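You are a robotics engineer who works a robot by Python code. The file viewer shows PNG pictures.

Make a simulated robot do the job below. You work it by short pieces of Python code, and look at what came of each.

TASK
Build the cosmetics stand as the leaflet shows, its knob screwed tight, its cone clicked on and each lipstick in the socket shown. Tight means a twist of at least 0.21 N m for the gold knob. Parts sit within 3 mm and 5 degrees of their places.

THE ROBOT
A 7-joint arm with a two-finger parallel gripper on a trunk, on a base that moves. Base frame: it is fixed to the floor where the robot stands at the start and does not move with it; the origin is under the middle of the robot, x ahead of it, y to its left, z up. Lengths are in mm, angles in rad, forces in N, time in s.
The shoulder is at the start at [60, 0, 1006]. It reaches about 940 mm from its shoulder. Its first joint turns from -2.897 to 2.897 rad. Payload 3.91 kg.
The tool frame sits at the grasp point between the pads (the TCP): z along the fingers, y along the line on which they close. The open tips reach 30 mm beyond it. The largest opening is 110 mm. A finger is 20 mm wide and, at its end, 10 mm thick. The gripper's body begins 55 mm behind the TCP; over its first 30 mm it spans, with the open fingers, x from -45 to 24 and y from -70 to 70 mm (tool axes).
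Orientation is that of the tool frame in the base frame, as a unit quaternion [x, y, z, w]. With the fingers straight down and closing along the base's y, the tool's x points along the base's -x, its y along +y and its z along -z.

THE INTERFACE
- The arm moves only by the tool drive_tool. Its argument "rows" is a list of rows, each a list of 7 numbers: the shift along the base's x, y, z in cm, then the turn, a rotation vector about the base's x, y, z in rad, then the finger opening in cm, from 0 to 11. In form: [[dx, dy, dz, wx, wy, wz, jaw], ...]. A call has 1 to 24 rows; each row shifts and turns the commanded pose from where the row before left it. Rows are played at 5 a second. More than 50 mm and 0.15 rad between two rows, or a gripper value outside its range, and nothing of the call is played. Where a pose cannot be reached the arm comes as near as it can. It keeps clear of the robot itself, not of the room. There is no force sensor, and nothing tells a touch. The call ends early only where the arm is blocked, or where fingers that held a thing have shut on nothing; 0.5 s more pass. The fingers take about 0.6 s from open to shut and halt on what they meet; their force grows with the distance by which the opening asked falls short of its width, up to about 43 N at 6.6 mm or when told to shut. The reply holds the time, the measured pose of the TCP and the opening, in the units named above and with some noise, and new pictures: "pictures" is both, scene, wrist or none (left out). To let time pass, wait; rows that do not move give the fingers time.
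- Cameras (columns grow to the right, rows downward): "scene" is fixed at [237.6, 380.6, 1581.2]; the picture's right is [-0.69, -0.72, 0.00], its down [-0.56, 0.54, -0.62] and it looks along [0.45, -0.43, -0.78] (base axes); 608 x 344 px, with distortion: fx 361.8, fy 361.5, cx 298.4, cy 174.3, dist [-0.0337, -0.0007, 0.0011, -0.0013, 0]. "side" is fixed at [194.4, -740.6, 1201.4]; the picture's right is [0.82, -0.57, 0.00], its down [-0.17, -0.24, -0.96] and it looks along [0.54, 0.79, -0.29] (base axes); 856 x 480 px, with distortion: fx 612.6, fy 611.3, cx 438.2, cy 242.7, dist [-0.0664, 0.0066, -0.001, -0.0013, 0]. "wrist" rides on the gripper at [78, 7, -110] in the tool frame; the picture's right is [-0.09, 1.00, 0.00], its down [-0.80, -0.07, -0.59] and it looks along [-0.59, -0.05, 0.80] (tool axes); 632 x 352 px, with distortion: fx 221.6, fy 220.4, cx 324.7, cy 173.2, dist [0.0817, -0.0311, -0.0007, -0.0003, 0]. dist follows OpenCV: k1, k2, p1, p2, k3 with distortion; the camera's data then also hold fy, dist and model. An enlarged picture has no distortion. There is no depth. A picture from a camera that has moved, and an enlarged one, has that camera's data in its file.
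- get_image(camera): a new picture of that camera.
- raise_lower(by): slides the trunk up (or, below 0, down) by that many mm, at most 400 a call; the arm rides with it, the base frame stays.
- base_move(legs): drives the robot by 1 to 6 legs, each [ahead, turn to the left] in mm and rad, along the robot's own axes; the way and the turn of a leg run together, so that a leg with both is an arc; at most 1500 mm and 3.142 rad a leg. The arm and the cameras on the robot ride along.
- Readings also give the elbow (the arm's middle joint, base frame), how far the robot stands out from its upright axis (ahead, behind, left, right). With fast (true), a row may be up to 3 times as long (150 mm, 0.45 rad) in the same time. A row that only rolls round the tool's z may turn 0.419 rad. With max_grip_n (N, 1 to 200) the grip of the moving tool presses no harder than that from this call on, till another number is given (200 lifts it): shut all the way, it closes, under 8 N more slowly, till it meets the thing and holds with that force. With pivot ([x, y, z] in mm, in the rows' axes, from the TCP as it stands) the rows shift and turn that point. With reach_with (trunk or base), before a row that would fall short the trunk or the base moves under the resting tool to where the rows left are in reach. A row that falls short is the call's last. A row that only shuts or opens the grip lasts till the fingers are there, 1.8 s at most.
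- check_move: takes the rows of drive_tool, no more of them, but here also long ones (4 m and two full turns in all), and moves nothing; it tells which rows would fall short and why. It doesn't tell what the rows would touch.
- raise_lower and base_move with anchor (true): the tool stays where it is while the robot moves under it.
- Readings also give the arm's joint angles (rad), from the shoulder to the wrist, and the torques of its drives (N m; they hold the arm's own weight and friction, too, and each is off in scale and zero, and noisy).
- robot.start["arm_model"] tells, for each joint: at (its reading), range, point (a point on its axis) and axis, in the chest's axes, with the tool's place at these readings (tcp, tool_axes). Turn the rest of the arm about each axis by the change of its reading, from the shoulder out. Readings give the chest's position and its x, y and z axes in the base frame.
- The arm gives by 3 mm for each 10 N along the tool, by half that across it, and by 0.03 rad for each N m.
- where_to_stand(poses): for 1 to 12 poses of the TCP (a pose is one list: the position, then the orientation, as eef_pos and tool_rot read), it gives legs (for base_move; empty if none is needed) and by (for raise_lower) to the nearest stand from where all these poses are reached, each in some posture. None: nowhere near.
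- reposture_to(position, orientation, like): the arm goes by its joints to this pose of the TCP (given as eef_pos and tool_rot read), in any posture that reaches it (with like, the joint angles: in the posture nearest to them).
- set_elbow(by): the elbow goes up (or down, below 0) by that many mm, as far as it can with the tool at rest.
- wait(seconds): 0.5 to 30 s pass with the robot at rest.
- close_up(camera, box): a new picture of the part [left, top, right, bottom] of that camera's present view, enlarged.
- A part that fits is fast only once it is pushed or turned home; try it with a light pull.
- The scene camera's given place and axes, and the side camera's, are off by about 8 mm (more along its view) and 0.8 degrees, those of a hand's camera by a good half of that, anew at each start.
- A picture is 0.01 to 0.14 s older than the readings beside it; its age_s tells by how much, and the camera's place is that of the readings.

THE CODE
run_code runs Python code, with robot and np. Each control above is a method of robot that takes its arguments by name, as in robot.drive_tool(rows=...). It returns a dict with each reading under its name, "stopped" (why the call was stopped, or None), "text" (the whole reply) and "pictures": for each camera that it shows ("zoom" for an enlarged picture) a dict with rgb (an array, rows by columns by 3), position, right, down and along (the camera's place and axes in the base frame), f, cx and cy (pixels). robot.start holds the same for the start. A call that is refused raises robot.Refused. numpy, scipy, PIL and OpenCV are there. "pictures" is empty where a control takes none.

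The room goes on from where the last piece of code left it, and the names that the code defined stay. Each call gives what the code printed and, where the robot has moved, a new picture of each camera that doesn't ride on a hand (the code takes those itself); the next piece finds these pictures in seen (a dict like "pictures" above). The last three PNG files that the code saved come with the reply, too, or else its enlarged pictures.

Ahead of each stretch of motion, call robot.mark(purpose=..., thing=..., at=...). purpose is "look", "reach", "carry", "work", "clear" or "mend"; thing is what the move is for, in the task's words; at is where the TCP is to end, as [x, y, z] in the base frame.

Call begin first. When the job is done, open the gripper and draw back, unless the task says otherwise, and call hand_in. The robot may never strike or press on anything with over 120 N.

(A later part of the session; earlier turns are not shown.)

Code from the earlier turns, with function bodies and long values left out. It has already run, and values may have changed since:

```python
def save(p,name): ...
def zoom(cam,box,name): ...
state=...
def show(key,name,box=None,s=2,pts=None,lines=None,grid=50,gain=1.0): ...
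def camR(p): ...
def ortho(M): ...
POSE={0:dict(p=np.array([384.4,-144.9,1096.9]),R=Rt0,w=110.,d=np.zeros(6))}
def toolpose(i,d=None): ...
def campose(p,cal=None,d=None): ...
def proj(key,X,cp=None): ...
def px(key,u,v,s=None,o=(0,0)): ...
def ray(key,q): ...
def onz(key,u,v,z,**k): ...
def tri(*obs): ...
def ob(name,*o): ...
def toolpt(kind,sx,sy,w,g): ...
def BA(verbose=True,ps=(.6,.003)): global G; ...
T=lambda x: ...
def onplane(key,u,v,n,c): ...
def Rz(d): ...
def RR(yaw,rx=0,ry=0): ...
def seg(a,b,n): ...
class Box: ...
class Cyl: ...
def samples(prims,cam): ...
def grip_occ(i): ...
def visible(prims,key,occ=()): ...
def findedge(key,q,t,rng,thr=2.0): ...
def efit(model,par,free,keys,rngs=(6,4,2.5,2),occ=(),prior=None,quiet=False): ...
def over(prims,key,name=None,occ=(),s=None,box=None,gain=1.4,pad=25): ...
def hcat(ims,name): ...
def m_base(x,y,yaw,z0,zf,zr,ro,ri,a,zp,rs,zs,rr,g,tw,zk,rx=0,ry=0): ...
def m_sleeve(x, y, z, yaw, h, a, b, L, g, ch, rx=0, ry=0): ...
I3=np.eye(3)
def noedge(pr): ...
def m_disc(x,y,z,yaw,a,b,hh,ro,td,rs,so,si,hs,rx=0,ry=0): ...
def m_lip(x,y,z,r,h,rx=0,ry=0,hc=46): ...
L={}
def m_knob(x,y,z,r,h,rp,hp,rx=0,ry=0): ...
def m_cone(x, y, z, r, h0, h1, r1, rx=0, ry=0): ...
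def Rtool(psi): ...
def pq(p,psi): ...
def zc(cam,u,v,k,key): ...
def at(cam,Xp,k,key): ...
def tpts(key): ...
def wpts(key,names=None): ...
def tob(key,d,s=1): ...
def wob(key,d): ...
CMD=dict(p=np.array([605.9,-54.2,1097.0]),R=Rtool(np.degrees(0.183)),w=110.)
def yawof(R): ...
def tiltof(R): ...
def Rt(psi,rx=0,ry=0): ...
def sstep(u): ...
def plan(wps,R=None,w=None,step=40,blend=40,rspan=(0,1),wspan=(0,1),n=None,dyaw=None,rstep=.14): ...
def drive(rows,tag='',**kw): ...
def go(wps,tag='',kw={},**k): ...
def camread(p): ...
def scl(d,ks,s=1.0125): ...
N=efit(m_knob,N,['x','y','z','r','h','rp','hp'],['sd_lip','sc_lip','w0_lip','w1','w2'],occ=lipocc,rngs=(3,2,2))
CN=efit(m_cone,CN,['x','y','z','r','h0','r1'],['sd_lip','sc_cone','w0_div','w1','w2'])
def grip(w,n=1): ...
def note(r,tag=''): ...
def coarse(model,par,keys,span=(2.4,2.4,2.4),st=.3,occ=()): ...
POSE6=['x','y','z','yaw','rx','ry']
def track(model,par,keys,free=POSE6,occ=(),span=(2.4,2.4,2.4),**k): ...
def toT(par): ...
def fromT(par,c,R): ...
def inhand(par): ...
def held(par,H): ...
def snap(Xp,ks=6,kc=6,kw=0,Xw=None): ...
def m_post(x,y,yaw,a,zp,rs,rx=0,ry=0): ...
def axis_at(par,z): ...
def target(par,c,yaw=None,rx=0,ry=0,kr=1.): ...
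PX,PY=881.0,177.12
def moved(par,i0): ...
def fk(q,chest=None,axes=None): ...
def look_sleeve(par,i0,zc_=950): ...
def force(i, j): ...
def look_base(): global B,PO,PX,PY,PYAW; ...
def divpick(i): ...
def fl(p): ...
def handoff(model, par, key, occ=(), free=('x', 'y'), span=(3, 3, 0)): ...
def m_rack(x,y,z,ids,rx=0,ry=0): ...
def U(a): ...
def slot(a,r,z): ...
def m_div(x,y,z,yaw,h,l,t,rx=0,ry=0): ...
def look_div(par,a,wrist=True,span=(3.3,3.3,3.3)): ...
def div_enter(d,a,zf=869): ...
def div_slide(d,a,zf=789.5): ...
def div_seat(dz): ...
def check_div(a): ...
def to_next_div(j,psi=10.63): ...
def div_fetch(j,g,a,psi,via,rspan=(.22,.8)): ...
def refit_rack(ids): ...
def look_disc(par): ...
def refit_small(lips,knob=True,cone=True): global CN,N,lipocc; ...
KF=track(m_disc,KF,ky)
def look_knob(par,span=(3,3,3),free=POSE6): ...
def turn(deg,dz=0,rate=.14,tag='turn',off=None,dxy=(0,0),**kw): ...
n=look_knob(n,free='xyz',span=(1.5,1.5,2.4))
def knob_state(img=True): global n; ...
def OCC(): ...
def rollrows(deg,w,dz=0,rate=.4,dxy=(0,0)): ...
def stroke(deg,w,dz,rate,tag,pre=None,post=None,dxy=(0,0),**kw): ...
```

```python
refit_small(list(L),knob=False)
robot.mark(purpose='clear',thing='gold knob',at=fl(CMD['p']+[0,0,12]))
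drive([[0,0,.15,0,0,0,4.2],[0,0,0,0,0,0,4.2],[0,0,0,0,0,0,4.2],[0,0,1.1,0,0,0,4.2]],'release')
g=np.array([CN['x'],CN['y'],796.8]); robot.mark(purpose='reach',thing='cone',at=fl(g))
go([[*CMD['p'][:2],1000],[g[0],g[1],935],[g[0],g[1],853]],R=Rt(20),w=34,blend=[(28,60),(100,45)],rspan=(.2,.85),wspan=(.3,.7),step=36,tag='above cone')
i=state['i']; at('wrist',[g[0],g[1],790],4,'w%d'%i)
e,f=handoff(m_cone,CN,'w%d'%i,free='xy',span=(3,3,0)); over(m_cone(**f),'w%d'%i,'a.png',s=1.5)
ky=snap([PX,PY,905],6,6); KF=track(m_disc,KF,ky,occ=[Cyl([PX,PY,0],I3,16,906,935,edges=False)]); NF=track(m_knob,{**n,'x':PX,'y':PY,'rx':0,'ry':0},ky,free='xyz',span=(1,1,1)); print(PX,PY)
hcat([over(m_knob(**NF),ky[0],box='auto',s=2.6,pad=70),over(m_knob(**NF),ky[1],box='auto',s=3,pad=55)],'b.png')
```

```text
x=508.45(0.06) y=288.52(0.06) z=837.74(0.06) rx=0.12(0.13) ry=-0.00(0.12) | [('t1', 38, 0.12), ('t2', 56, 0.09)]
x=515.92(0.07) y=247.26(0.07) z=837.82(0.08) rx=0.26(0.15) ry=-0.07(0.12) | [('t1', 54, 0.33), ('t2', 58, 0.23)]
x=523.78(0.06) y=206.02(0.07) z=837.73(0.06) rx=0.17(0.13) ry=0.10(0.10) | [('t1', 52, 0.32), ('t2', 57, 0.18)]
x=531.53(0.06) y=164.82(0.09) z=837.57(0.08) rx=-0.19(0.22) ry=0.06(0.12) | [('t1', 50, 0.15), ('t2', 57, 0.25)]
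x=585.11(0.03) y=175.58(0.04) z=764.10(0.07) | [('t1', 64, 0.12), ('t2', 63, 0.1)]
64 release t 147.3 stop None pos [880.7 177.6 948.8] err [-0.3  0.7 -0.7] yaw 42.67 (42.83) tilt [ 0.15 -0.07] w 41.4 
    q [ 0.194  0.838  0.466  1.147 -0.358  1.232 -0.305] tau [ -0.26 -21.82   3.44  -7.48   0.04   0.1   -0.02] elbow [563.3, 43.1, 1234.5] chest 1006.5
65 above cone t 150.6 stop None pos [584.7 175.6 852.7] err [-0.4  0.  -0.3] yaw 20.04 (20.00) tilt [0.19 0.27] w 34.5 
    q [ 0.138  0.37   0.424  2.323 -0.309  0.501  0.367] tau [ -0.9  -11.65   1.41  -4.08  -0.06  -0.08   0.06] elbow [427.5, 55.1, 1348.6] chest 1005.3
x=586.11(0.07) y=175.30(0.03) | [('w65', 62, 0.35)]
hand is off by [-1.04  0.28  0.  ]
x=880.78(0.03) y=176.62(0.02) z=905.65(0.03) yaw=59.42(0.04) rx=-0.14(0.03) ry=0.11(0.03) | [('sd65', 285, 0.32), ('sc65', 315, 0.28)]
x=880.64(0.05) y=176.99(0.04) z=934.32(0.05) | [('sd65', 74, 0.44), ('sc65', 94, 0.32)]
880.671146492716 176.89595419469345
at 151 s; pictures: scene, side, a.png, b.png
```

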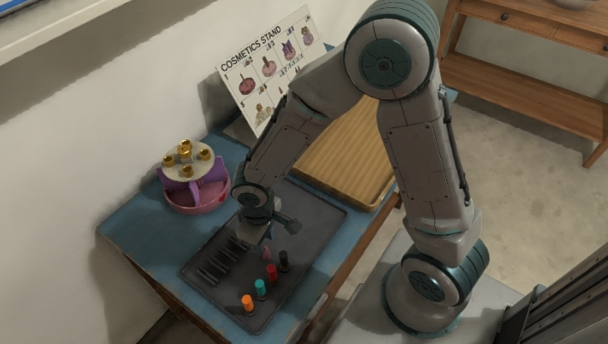

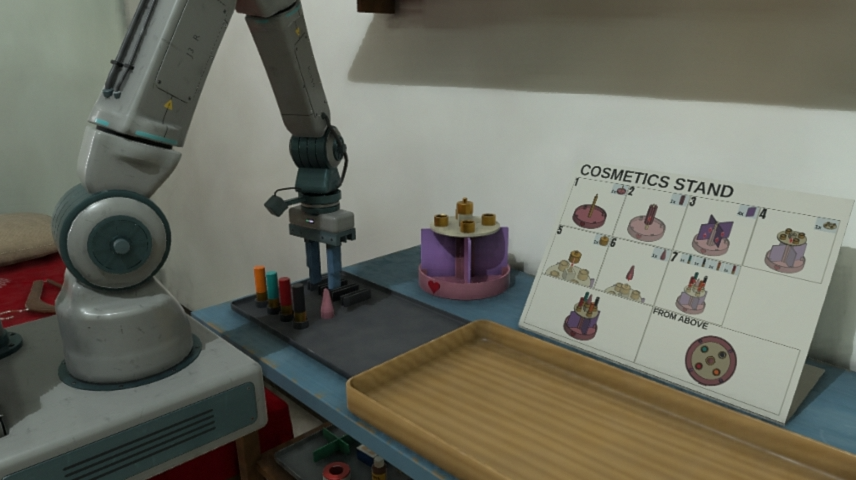

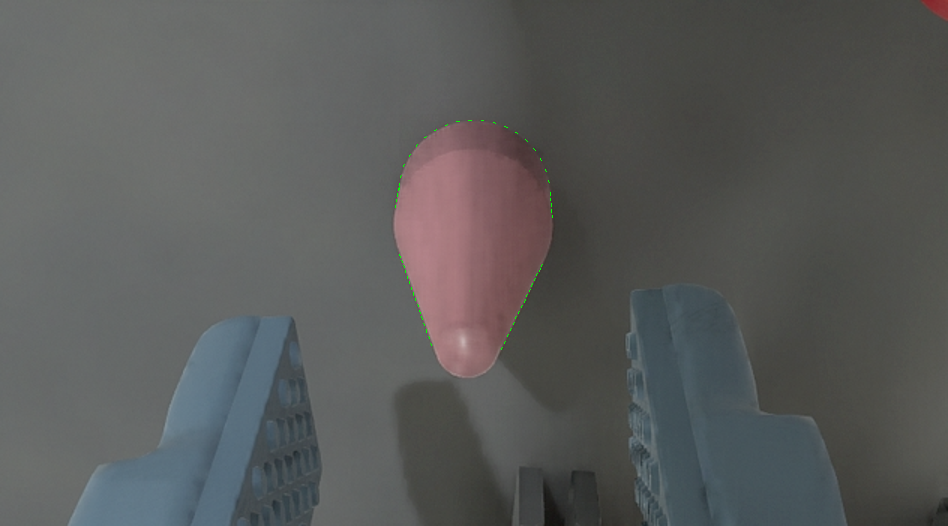

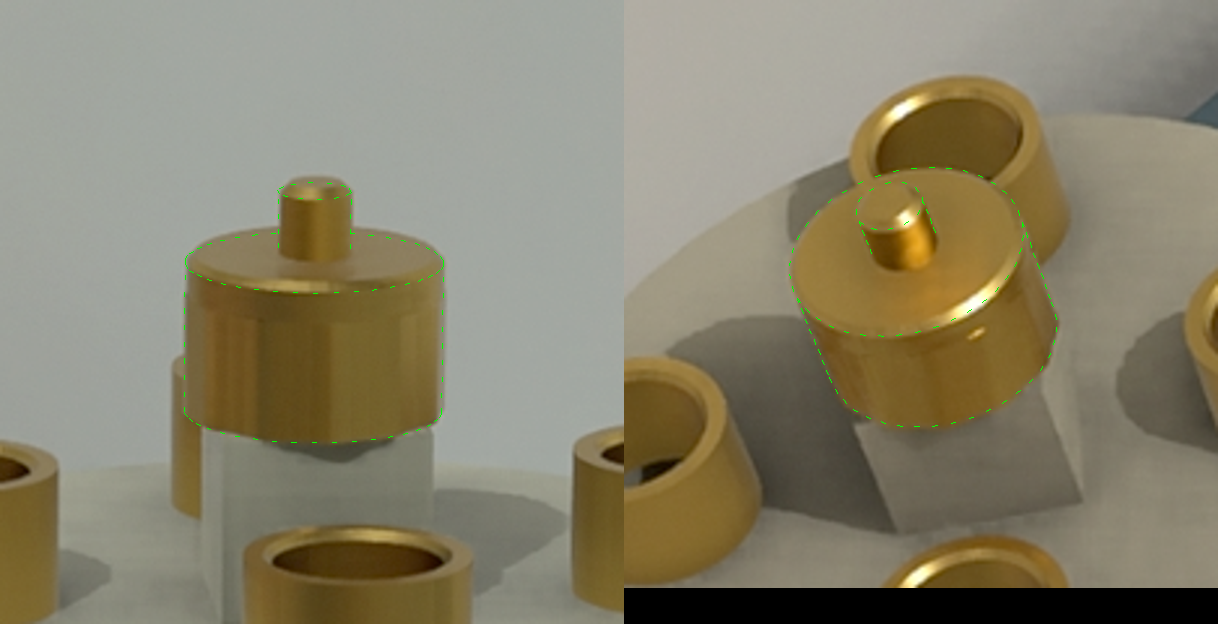

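```python
drive(np.r_[plan([g+[.3,-.1,0]],step=15),grip(34),grip(0)],'grip cone',max_grip_n=40)
assert 18<state['w']<24
HC=inhand(CN); robot.mark(purpose='carry',thing='cone',at=fl([PX,PY,958]))
go([[*CMD['p'][:2],984],[PX,PY,973.5]],blend=[(120,130)],step=32,tag='cone over pin')
def look_cone(par,span=(3,3,3),free=POSE6):
    c=[par['x'],par['y'],par['z']+15]; ky=snap(c,6,6,4); kw='w%d'%state['i']
    n=track(m_cone,par,ky,span=span,free=free,prior={'rx':.7,'ry':.7}); print('foot',toT(n)[0]-[PX,PY,0])
    nw=track(m_cone,n,[kw],free='xyz',span=(2.4,2.4,2.4),quiet=True); tp,tR=toolpose(state['i']); print('in hand',(tR.T@(toT(nw)[0]-tp)).round(2))
    hcat([over(m_cone(**n),ky[0],box='auto',s=2.4,pad=80),over(m_cone(**n),ky[1],box='auto',s=3,pad=55),over(m_cone(**nw),kw,box='auto',s=1.6,pad=60)],'a.png'); return n
c=look_cone(held(CN,HC)); iF=state['i']
```

```text
66 grip cone t 152.6 stop None pos [585.  173.4 794.6] err [-0.4 -2.1 -2.2] yaw 20.04 (20.00) tilt [0.19 0.27] w 20.7 
    q [ 0.024  0.513  0.291  2.337 -0.426  0.34   0.469] tau [ -0.79 -14.06   1.64  -2.93   0.07  -0.01   0.06] elbow [472.7, 73.5, 1319.6] chest 1005.3
67 cone over pin t 156.5 stop None pos [879.6 177.7 974. ] err [-1.1  0.8  0.5] yaw 20.04 (20.00) tilt [0.19 0.27] w 20.7 
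    q [ 0.155  0.808  0.4    1.105 -0.295  1.285  0.049] tau [  0.   -22.26   3.    -7.19   0.04  -0.09   0.04] elbow [555.5, 51.5, 1242.5] chest 1005.3
x=880.58(0.13) y=177.98(0.08) z=942.00(0.05) rx=0.94(0.18) ry=0.79(0.29) | [('sd67', 27, 0.09), ('sc67', 31, 0.05)]
foot [ -0.095   1.086 942.   ]
in hand [-2.23 -0.02 32.86]
at 157 s; pictures: scene, side, a.png
```

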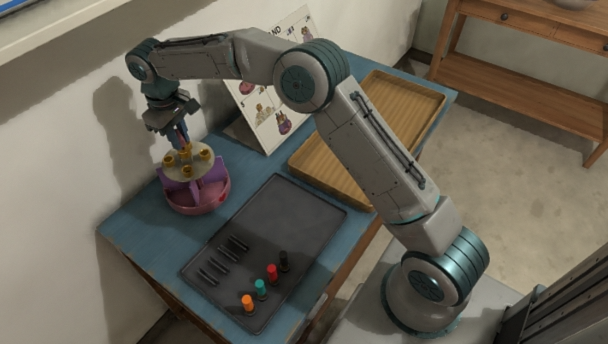

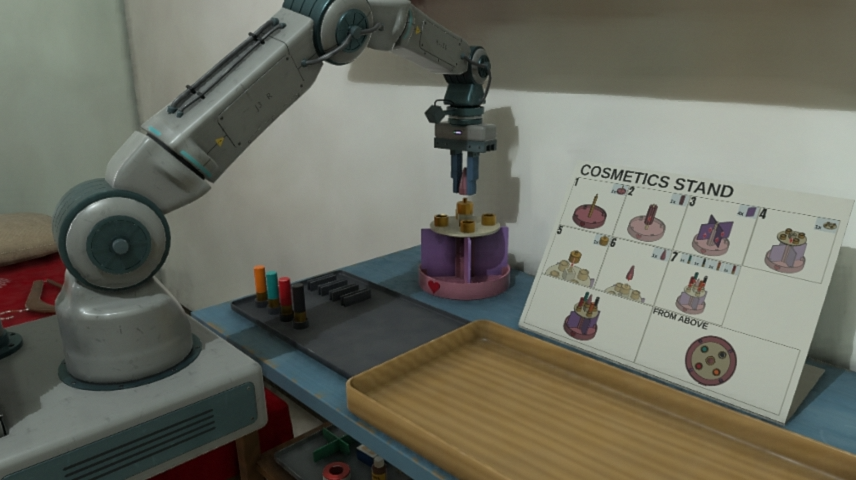

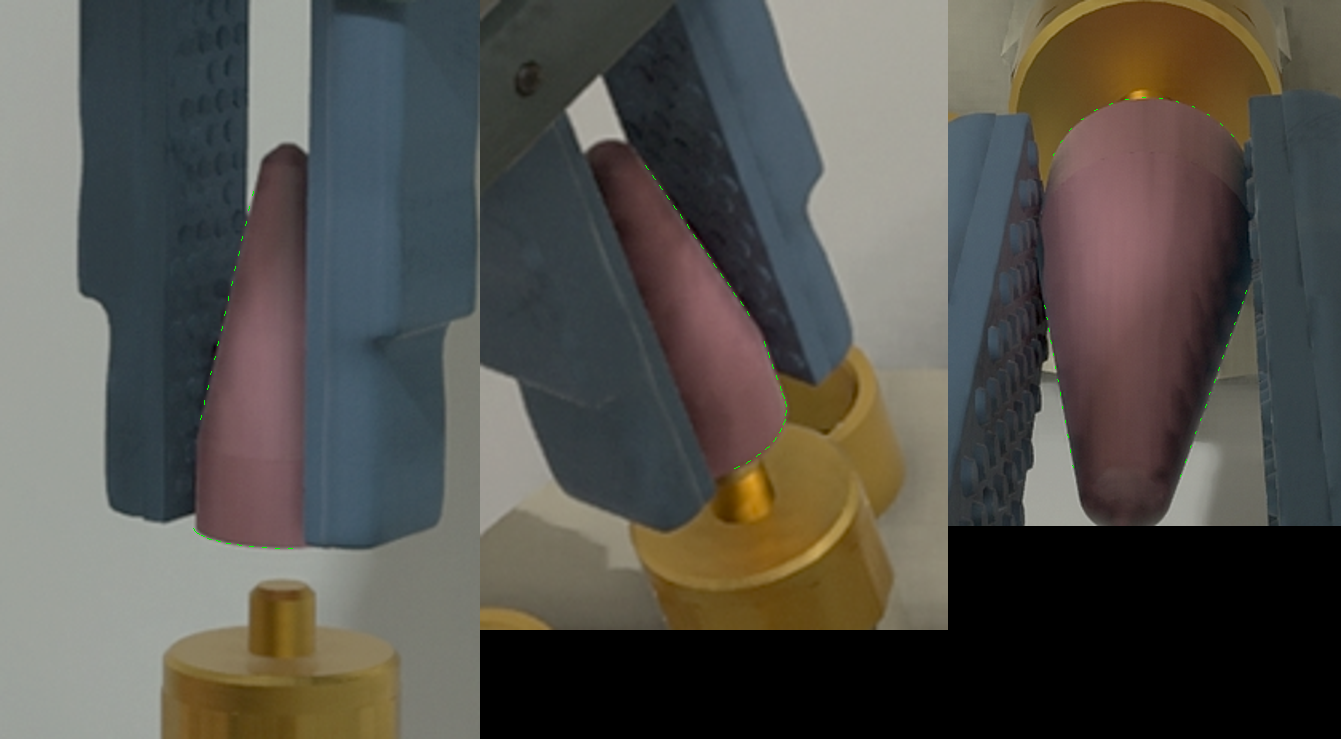

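```python
i0=state['i']; p=CMD['p']+[.1,-.35,0]; go([p+[0,0,-2],p+[0,0,-6]],step=2.5,blend=1,tag='cone at pin'); print(force(state['i'],iF)); c=look_cone(moved(c,i0),free='xyz',span=(2,2,2))
```

```text
68 cone at pin t 157.5 stop None pos [880.4 177.8 966.4] err [-0.4  1.3 -1.1] yaw 20.04 (20.00) tilt [0.19 0.27] w 20.7 
    q [ 0.154  0.813  0.398  1.114 -0.297  1.272  0.051] tau [ -0.45 -21.99   2.84  -7.38   0.04  -0.06   0.02] elbow [558.0, 49.8, 1242.0] chest 1005.3
[ 0.1 -0.1 -0. ]
x=880.32(0.05) y=177.80(0.04) z=936.20(0.06) | [('sd68', 26, 0.12), ('sc68', 31, 0.08)]
foot [ -0.355   0.903 936.198]
in hand [-2.27 -0.03 32.91]
at 158 s; pictures: scene, side, a.png
```

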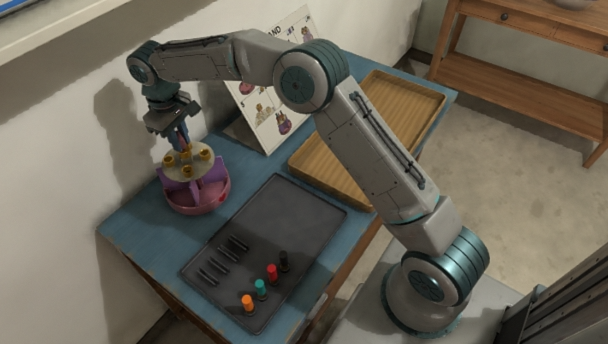

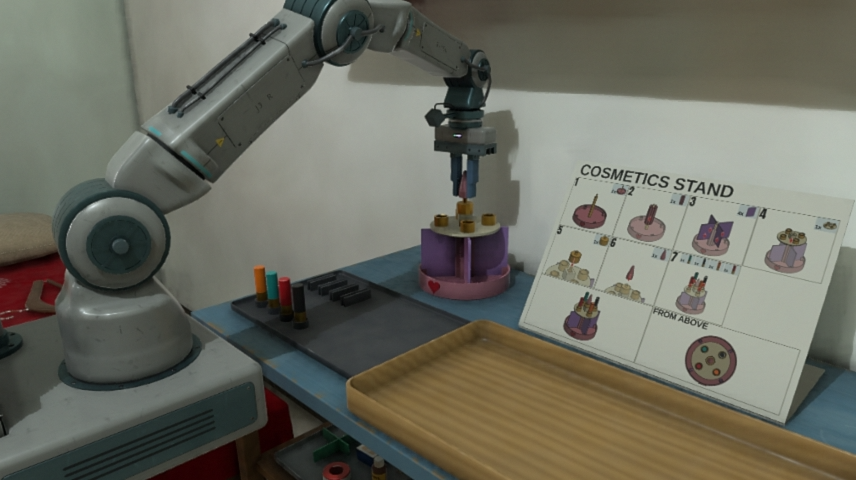

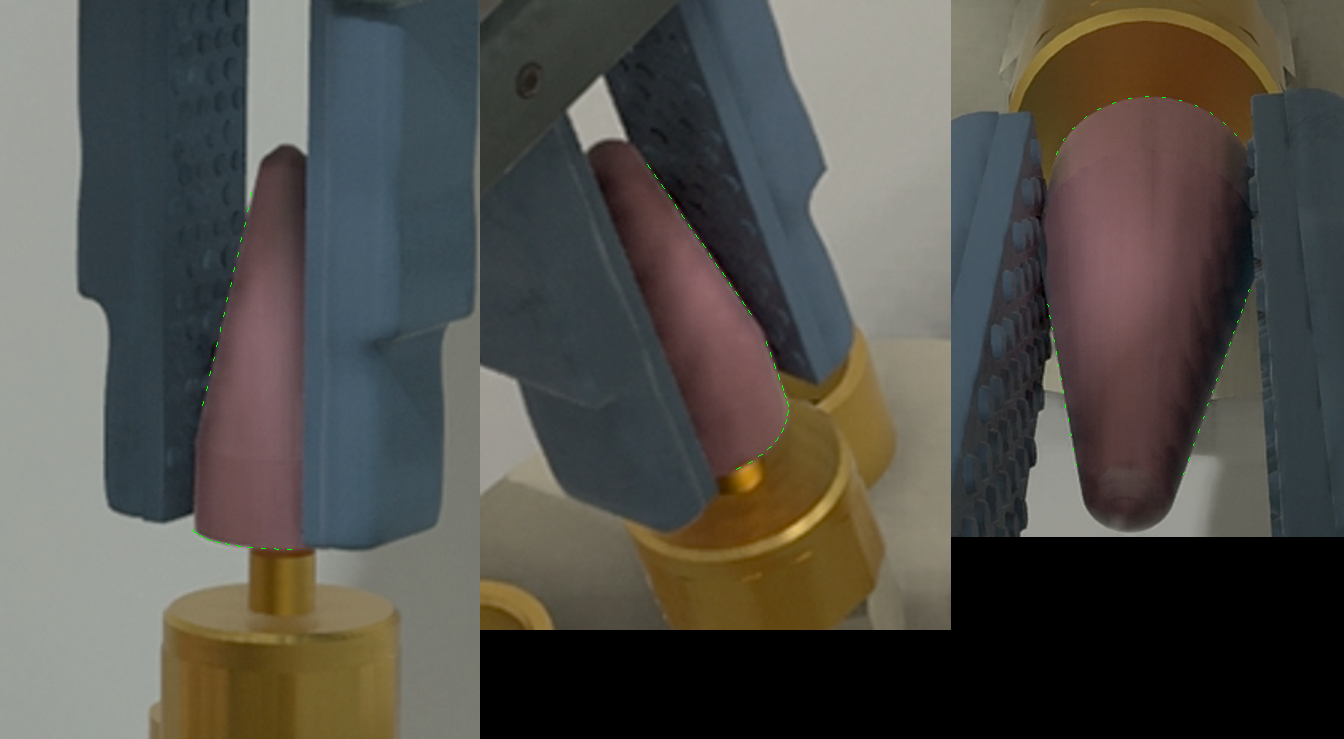

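```python
i0=state['i']; drive([[.025,-.05,-.03,0,0,0,0],[.005,-.01,-.08,0,0,0,0],[0,0,-.15,0,0,0,0],[0,0,-.2,0,0,0,0],[0,0,-.14,0,0,0,0]],'cone on pin'); print(force(state['i'],iF)); c=look_cone(moved(c,i0),free='xyz',span=(2,2,4.5))
```

```text
69 cone on pin t 158.7 stop None pos [881.  176.9 963.8] err [-0.1  1.   2.3] yaw 20.04 (20.00) tilt [0.19 0.27] w 20.7 
    q [ 0.157  0.819  0.396  1.115 -0.297  1.264  0.047] tau [  0.55 -18.92   2.15  -5.47  -0.06  -0.08   0.04] elbow [559.4, 52.4, 1238.9] chest 1005.4
[-0.2  0.6  5.4]
x=881.58(0.05) y=176.11(0.04) z=932.77(0.07) | [('sd69', 32, 0.12), ('sc69', 32, 0.09)]
foot [  0.912  -0.785 932.773]
in hand [-2.26 -0.02 32.9 ]
at 159 s; pictures: scene, side, a.png
```

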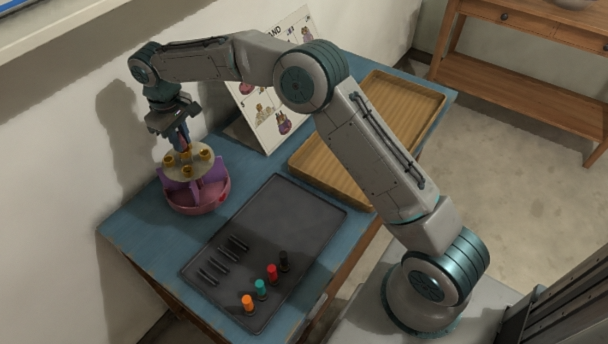

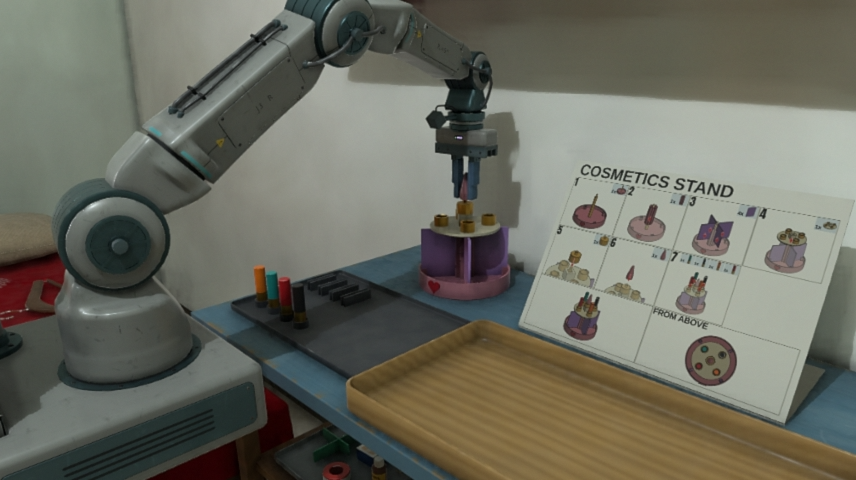

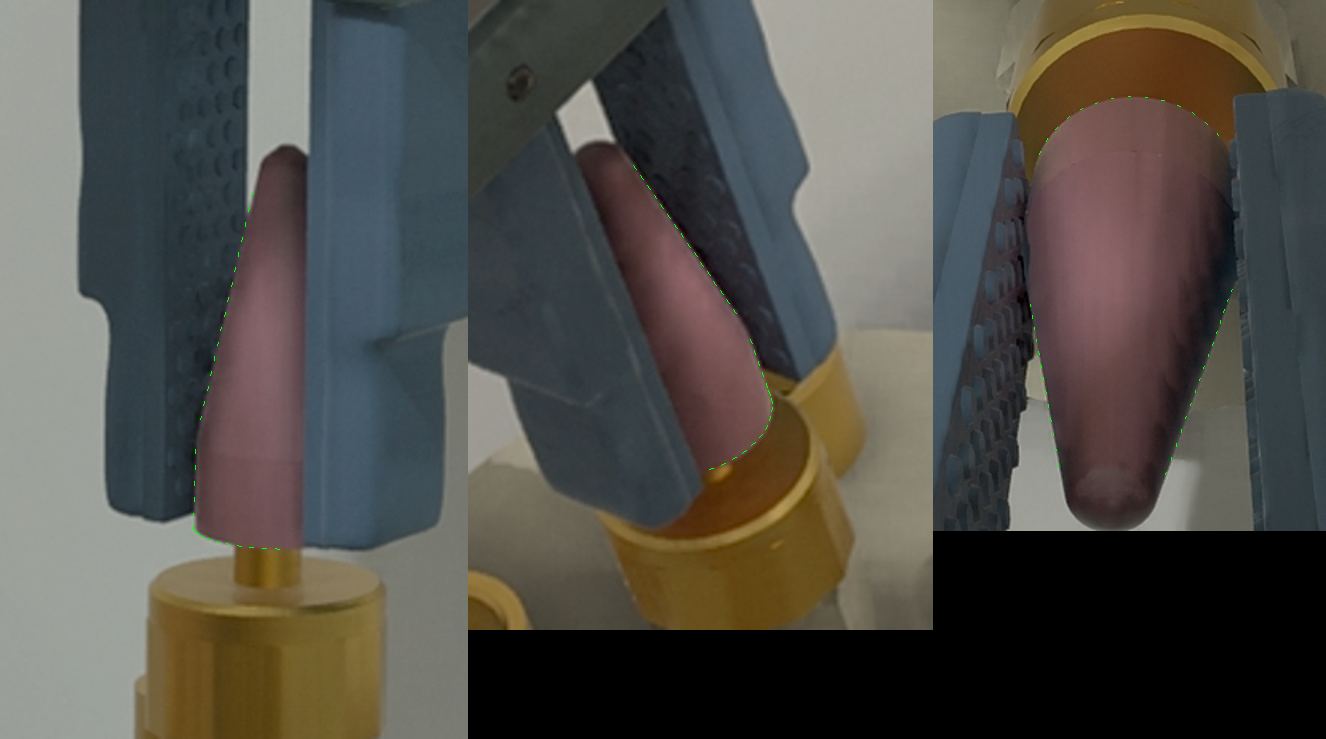

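```python
i0=state['i']; drive([[-.03,.03,0,0,0,0,0],[-.03,.025,0,0,0,0,0],[0,0,-.05,0,0,0,0]],'nudge'); print(force(state['i'],iF)); c=look_cone({**c,'x':PX,'y':PY,'z':931},free='xyz',span=(2,2,3))
```

```text
70 nudge t 159.5 stop None pos [881.  176.5 960.4] err [ 0.5  0.  -0.6] yaw 20.04 (20.00) tilt [0.19 0.27] w 20.7 
    q [ 0.157  0.819  0.396  1.122 -0.297  1.257  0.051] tau [ -0.44 -22.47   2.4   -7.34  -0.18  -0.11   0.06] elbow [559.5, 50.9, 1240.0] chest 1005.2
[-0.4  0.4 -0. ]
x=881.18(0.05) y=176.77(0.04) z=928.96(0.07) | [('sd70', 33, 0.16), ('sc70', 32, 0.09)]
foot [  0.513  -0.127 928.958]
in hand [-2.26 -0.02 32.91]
at 160 s; pictures: scene, side, a.png
```

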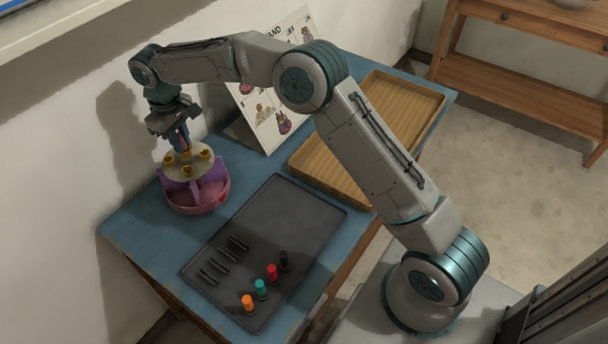

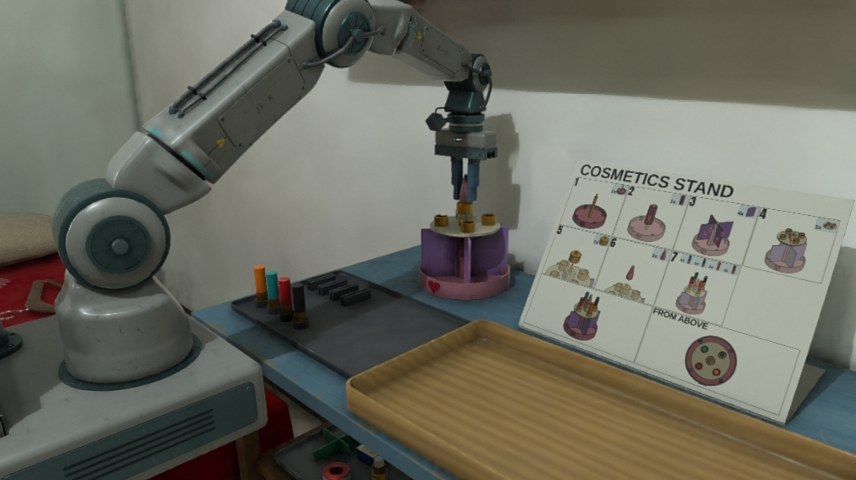

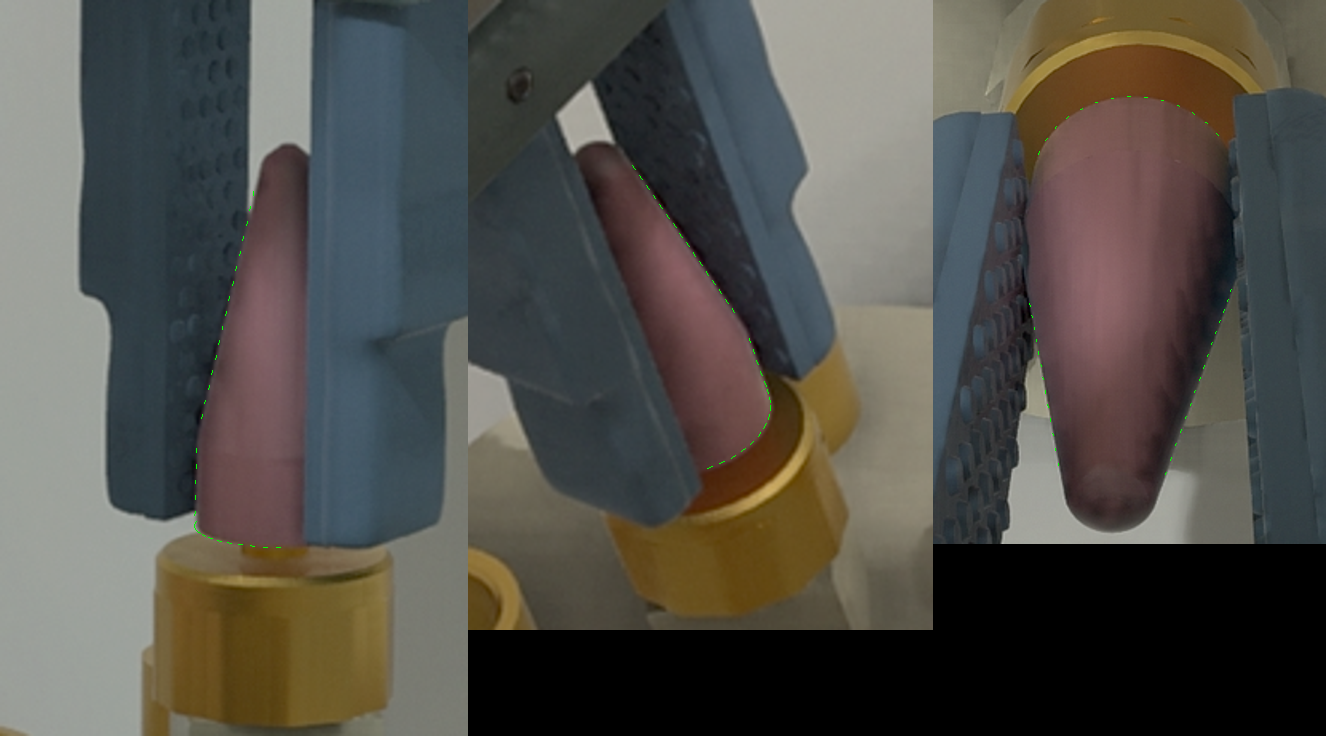

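```python
robot.mark(purpose='work',thing='cone',at=fl([PX,PY,957.5]))
z_free=CMD['p'][2]-c['z']
go([CMD['p']+[-.2,0,-9.6]],step=2,tag='press'); print(force(state['i'],iF)); c=look_cone({**c,'x':PX,'y':PY,'z':926},free='xyz',span=(1.2,1.2,2.4))
```

```text
71 press t 161.2 stop None pos [881.3 176.8 956.9] err [1.  0.3 5.5] yaw 20.04 (20.00) tilt [ 0.25 -0.07] w 20.7 
    q [ 0.157  0.819  0.394  1.133 -0.297  1.243  0.051] tau [  1.17 -16.08   0.8   -4.16  -0.39   0.44  -0.01] elbow [559.5, 50.9, 1240.0] chest 1005.3
[1.4 2.8 8.9]
x=880.33(0.07) y=177.03(0.04) z=924.98(0.09) | [('sd71', 29, 0.45), ('sc71', 32, 0.14)]
foot [ -0.343   0.13  924.982]
in hand [-2.33  0.15 32.96]
at 161 s; pictures: scene, side, a.png
```

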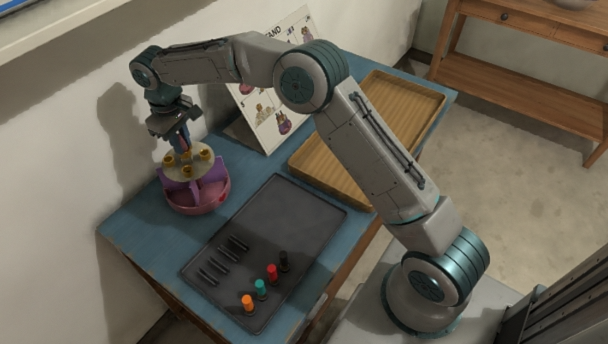

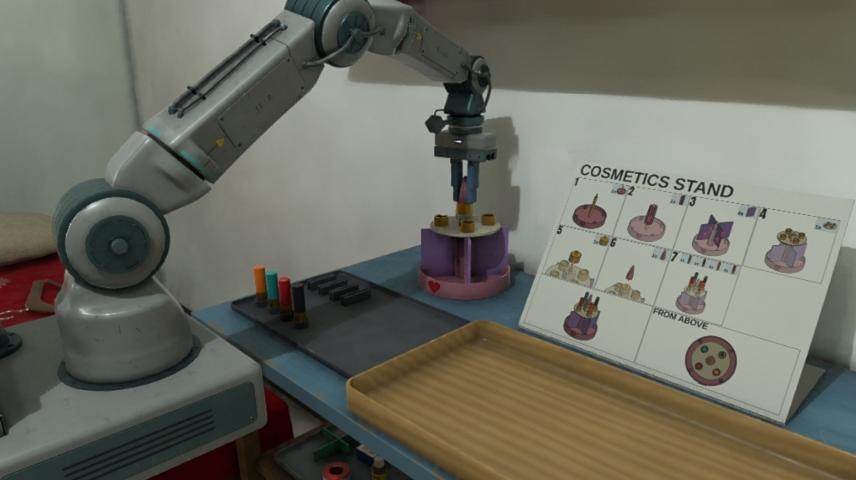

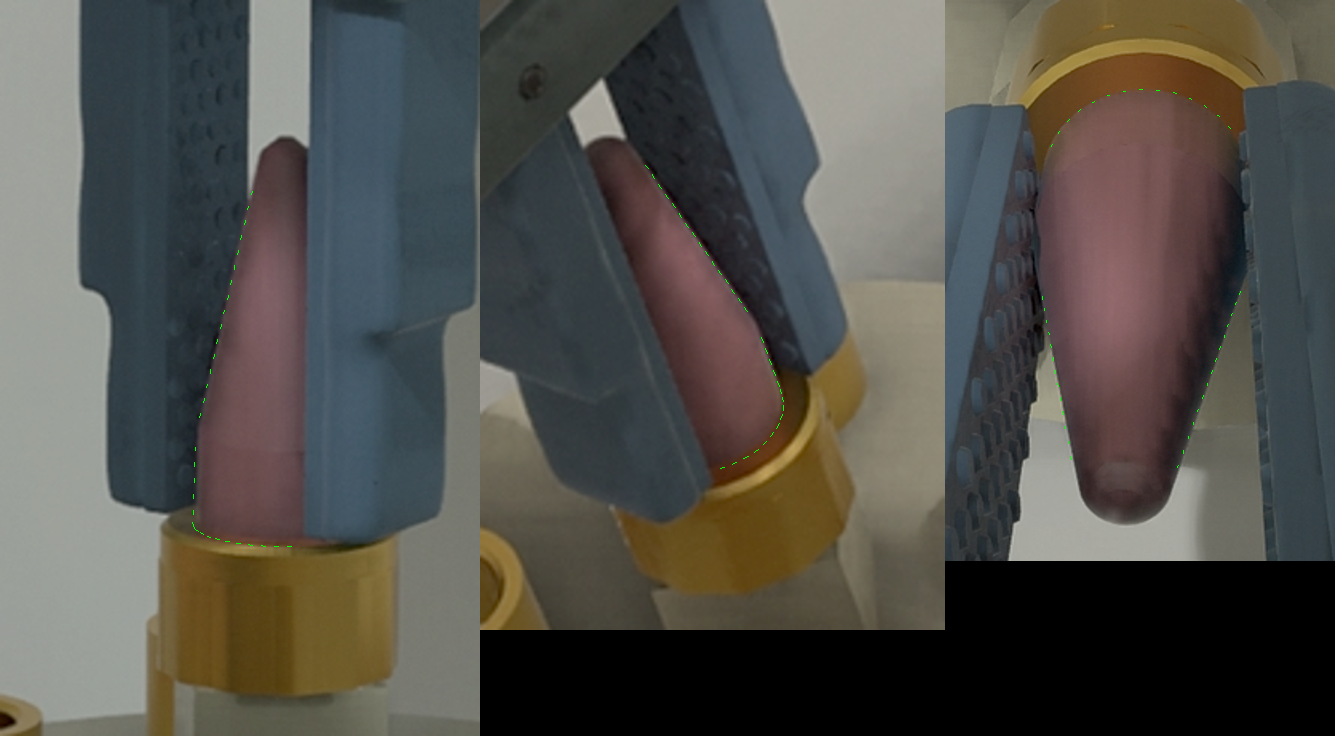

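```python
def tiptop(key,x,y,z0):
    out=[]
    for s in(-.6,0,.6):
        Q=np.array([[x+s*.8,y-s*.6,z0]]); q=proj(key,Q); u=proj(key,Q+[0,0,1])-q; t=np.array([[1.,0]])
        e,nv,ok,w=findedge(key,q,t,6); out.append(z0+(e-q)[0,1]/u[0,1])
    return round(float(np.mean(out)),2)
h_cone=tiptop('sd_lip',CN['x'],CN['y'],816)-CN['z']; print('cone height',h_cone,'knob height',tiptop('sd_lip',N['x'],N['y'],793.5)-CN['z'])
for i,z in((67,942),(68,936.2),(69,932.8),(70,929),(71,926)): print(i,tiptop('sd%d'%i,PX,PY,z+h_cone)-h_cone)
m=lambda z,r: [Cyl([NF['x'],NF['y'],0],I3,r,z-.01,z,n=(0,60,0))]
efit(m,dict(z=925.5,r=15),['z','r'],['sd65','sc65'],rngs=(1.5,1.5),occ=[Cyl([PX,PY,0],I3,4.6,925,935,edges=False)])
q=proj('sd71',[PX,PY,926]); show('sd71','a.png',box=[q[0]-70,q[1]-45,q[0]+70,q[1]+45],s=8,gain=1.6,grid=0,pts=[proj('sd71',np.array([PX,PY,925.6])+11*U(a)) for a in(150,180,210,233)])
```

```text
cone height 52.33025675257136 knob height 27.68025675257138
67 941.7597432474287
68 935.9097432474287
69 931.4397432474286
70 928.1797432474286
71 925.4497432474286
z=925.69(0.04) r=14.98(0.05) | [('sd65', 32, 0.24), ('sc65', 46, 0.2)]
at 161 s; pictures: a.png
```

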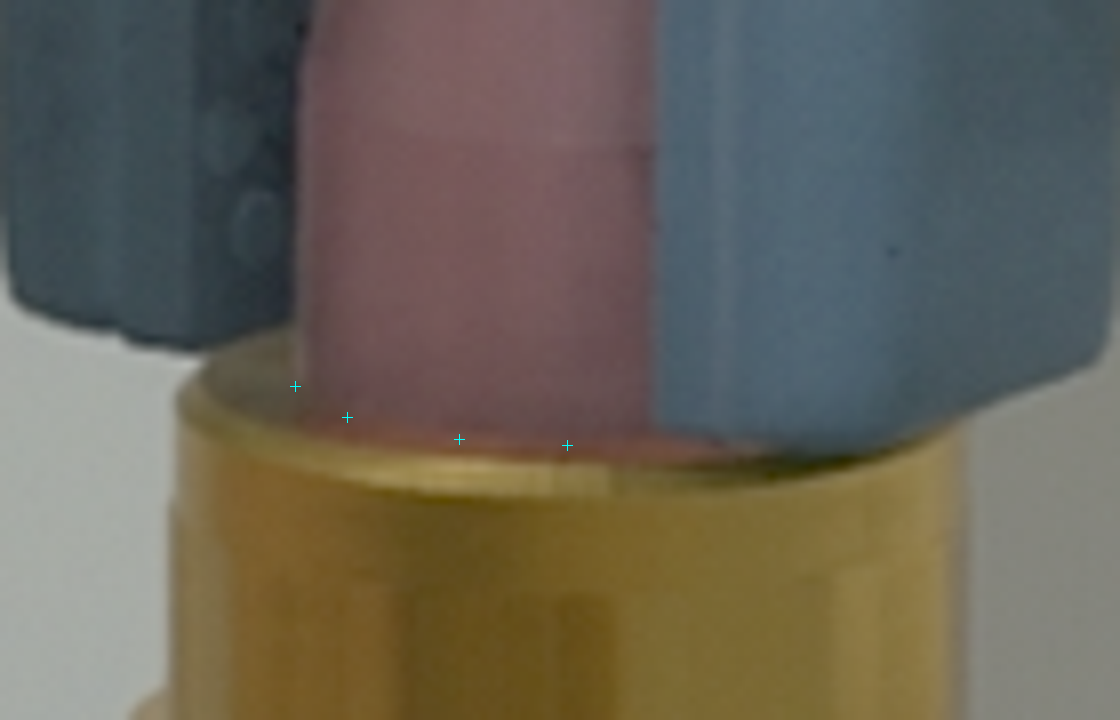

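```python
go([[CMD['p'][0]+.2,CMD['p'][1]+.3,925.7+z_free+2.5]],step=3,tag='pull'); print(force(state['i'],iF))
ky=snap([PX,PY,935],6,6); print('foot',tiptop(ky[0],PX,PY,926.5+h_cone)-h_cone)
track(m_disc,KF,ky,occ=[Cyl([PX,PY,0],I3,16,906,935,edges=False)]); show(ky[0],'a.png',gain=1.4,grid=0)
```

```text
72 pull t 162.3 stop None pos [881.3 176.9 956.9] err [ 0.8  0.1 -3.3] yaw 20.04 (20.00) tilt [ 0. -0.] w 20.7 
    q [ 0.154  0.819  0.391  1.131 -0.298  1.246  0.054] tau [  1.02 -25.85   2.5   -9.67  -0.27  -0.3   -0.04] elbow [560.1, 54.1, 1242.6] chest 1005.1
[-1.7  1.3 -5.7]
foot 925.5597432474286
x=880.91(0.03) y=176.63(0.03) z=905.69(0.03) yaw=59.44(0.05) rx=-0.09(0.03) ry=0.09(0.03) | [('sd72', 271, 0.23), ('sc72', 232, 0.53)]
at 162 s; pictures: scene, side, a.png
```

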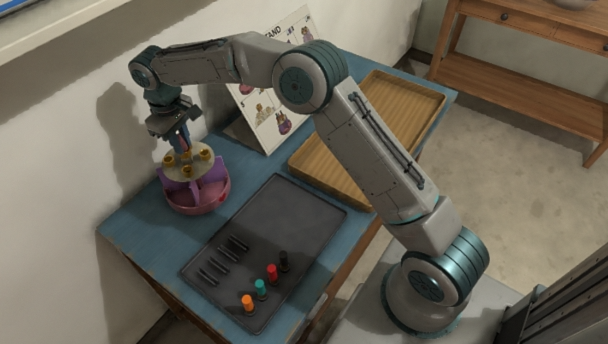

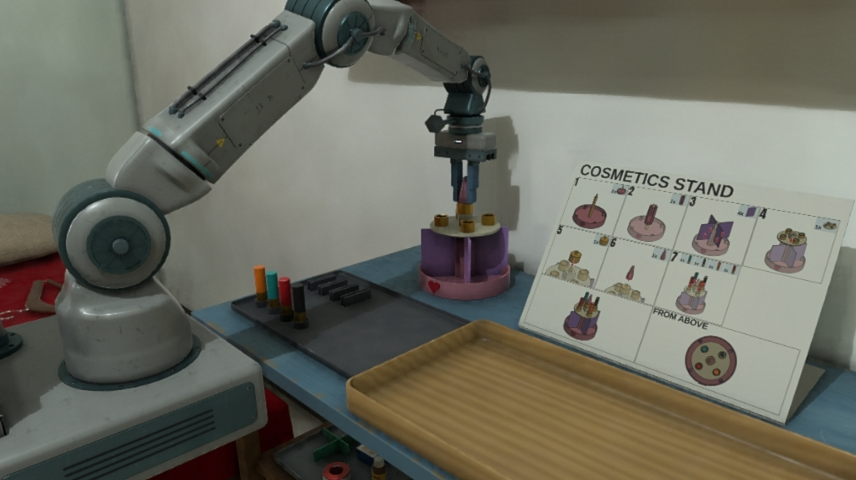

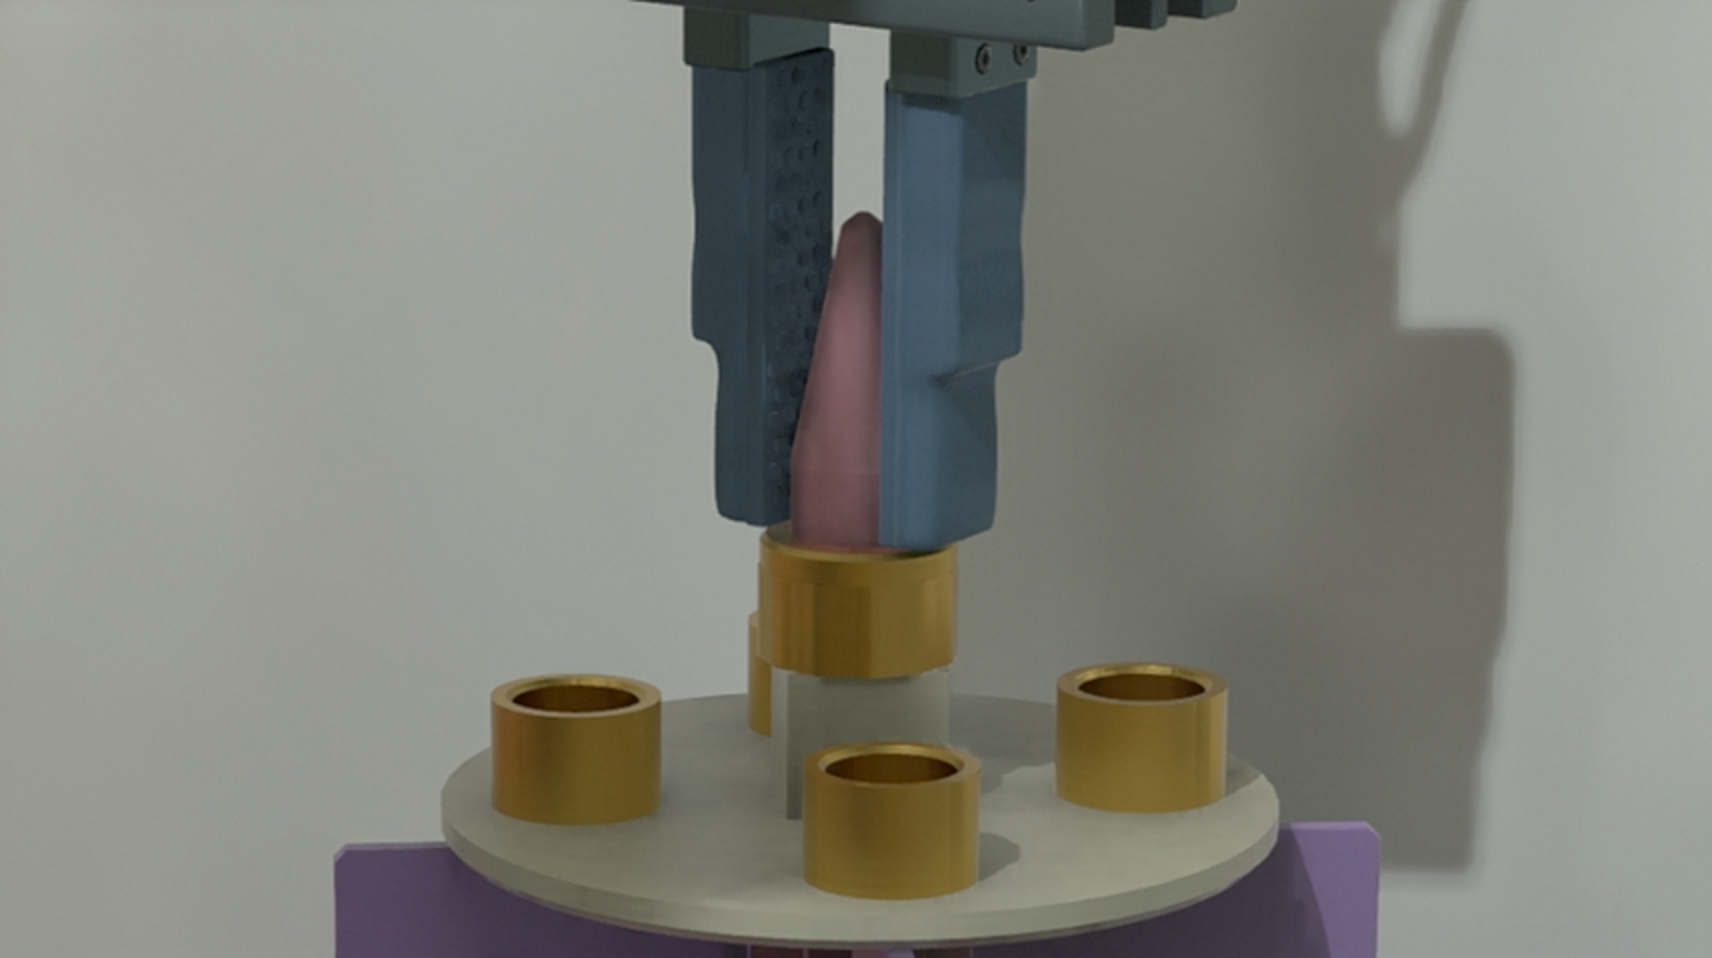

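```python
robot.mark(purpose='clear',thing='cone',at=fl(CMD['p']+[0,0,10]))
drive(np.r_[[[0,0,-.25,0,0,0,0]],grip(32),[[0,0,1.2,0,0,0,3.2]]],'release')
LEFT=['teal','black','orange','red']; ANG={'teal':0,'red':90,'orange':180,'black':270}; DONE={}
def sock(nm,z=0): return np.array([KF['x'],KF['y'],z])+46*U(KF['yaw']+ANG[nm])
def to_lip(nm,psi,ztop,bl):
    g=np.array([L[nm]['x'],L[nm]['y'],841.7]); robot.mark(purpose='reach',thing=nm+' lipstick',at=fl(g))
    go([[*CMD['p'][:2],ztop],[g[0],g[1],955],[g[0],g[1],880]],R=Rt(psi),w=32,blend=[bl,(110,40)],rspan=(.22,.85),step=38,tag='above '+nm)
    i=state['i']; at('wrist',g-[0,0,25],3.5,'w%d'%i)
    e,f=handoff(m_lip,{**L[nm],'rx':0,'ry':0},'w%d'%i,free='xy',span=(3,3,0),occ=[Cyl(g,I3,14,-78,-65,edges=False)]); over(m_lip(**f),'w%d'%i,'a.png',s=1.4)
    return g,e
g,e=to_lip('teal',KF['yaw'],1035,(28,50))
ky=snap([PX,PY,925],5.5,6); KF=track(m_disc,KF,ky,occ=[Cyl([PX,PY,0],I3,16,906,978,edges=False)]); print('cone foot',tiptop(ky[0],PX,PY,926+h_cone)-h_cone); show(ky[0],'b.png',s=1.3,gain=1.4,grid=0)
```

```text
73 release t 163.6 stop None pos [879.9 176.5 968.7] err [-0.6 -0.3 -1. ] yaw 20.04 (20.00) tilt [ 0. -0.] w 31.4 
    q [ 0.152  0.806  0.393  1.115 -0.293  1.274  0.049] tau [ -0.38 -22.23   2.85  -7.45   0.08   0.01   0.03] elbow [555.9, 55.4, 1245.0] chest 1005.3
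74 above teal t 167.4 stop None pos [516.  248.6 879.3] err [ 0.1  1.3 -0.7] yaw 59.33 (59.42) tilt [0.1  0.06] w 31.4 
    q [ 0.08   0.295  0.667  2.37  -0.339  0.562  0.002] tau [-0.3  -9.69  2.   -5.    0.   -0.02  0.04] elbow [393.6, 66.8, 1363.7] chest 1005.4
x=517.50(0.03) y=247.06(0.03) | [('w74', 60, 0.16)]
hand is off by [-1.57  0.33  0.  ]
x=880.94(0.03) y=176.63(0.03) z=905.61(0.03) yaw=59.43(0.04) rx=-0.12(0.04) ry=0.10(0.03) | [('sd74', 284, 0.22), ('sc74', 262, 0.47)]
cone foot 925.5997432474286
at 167 s; pictures: scene, side, a.png, b.png
```

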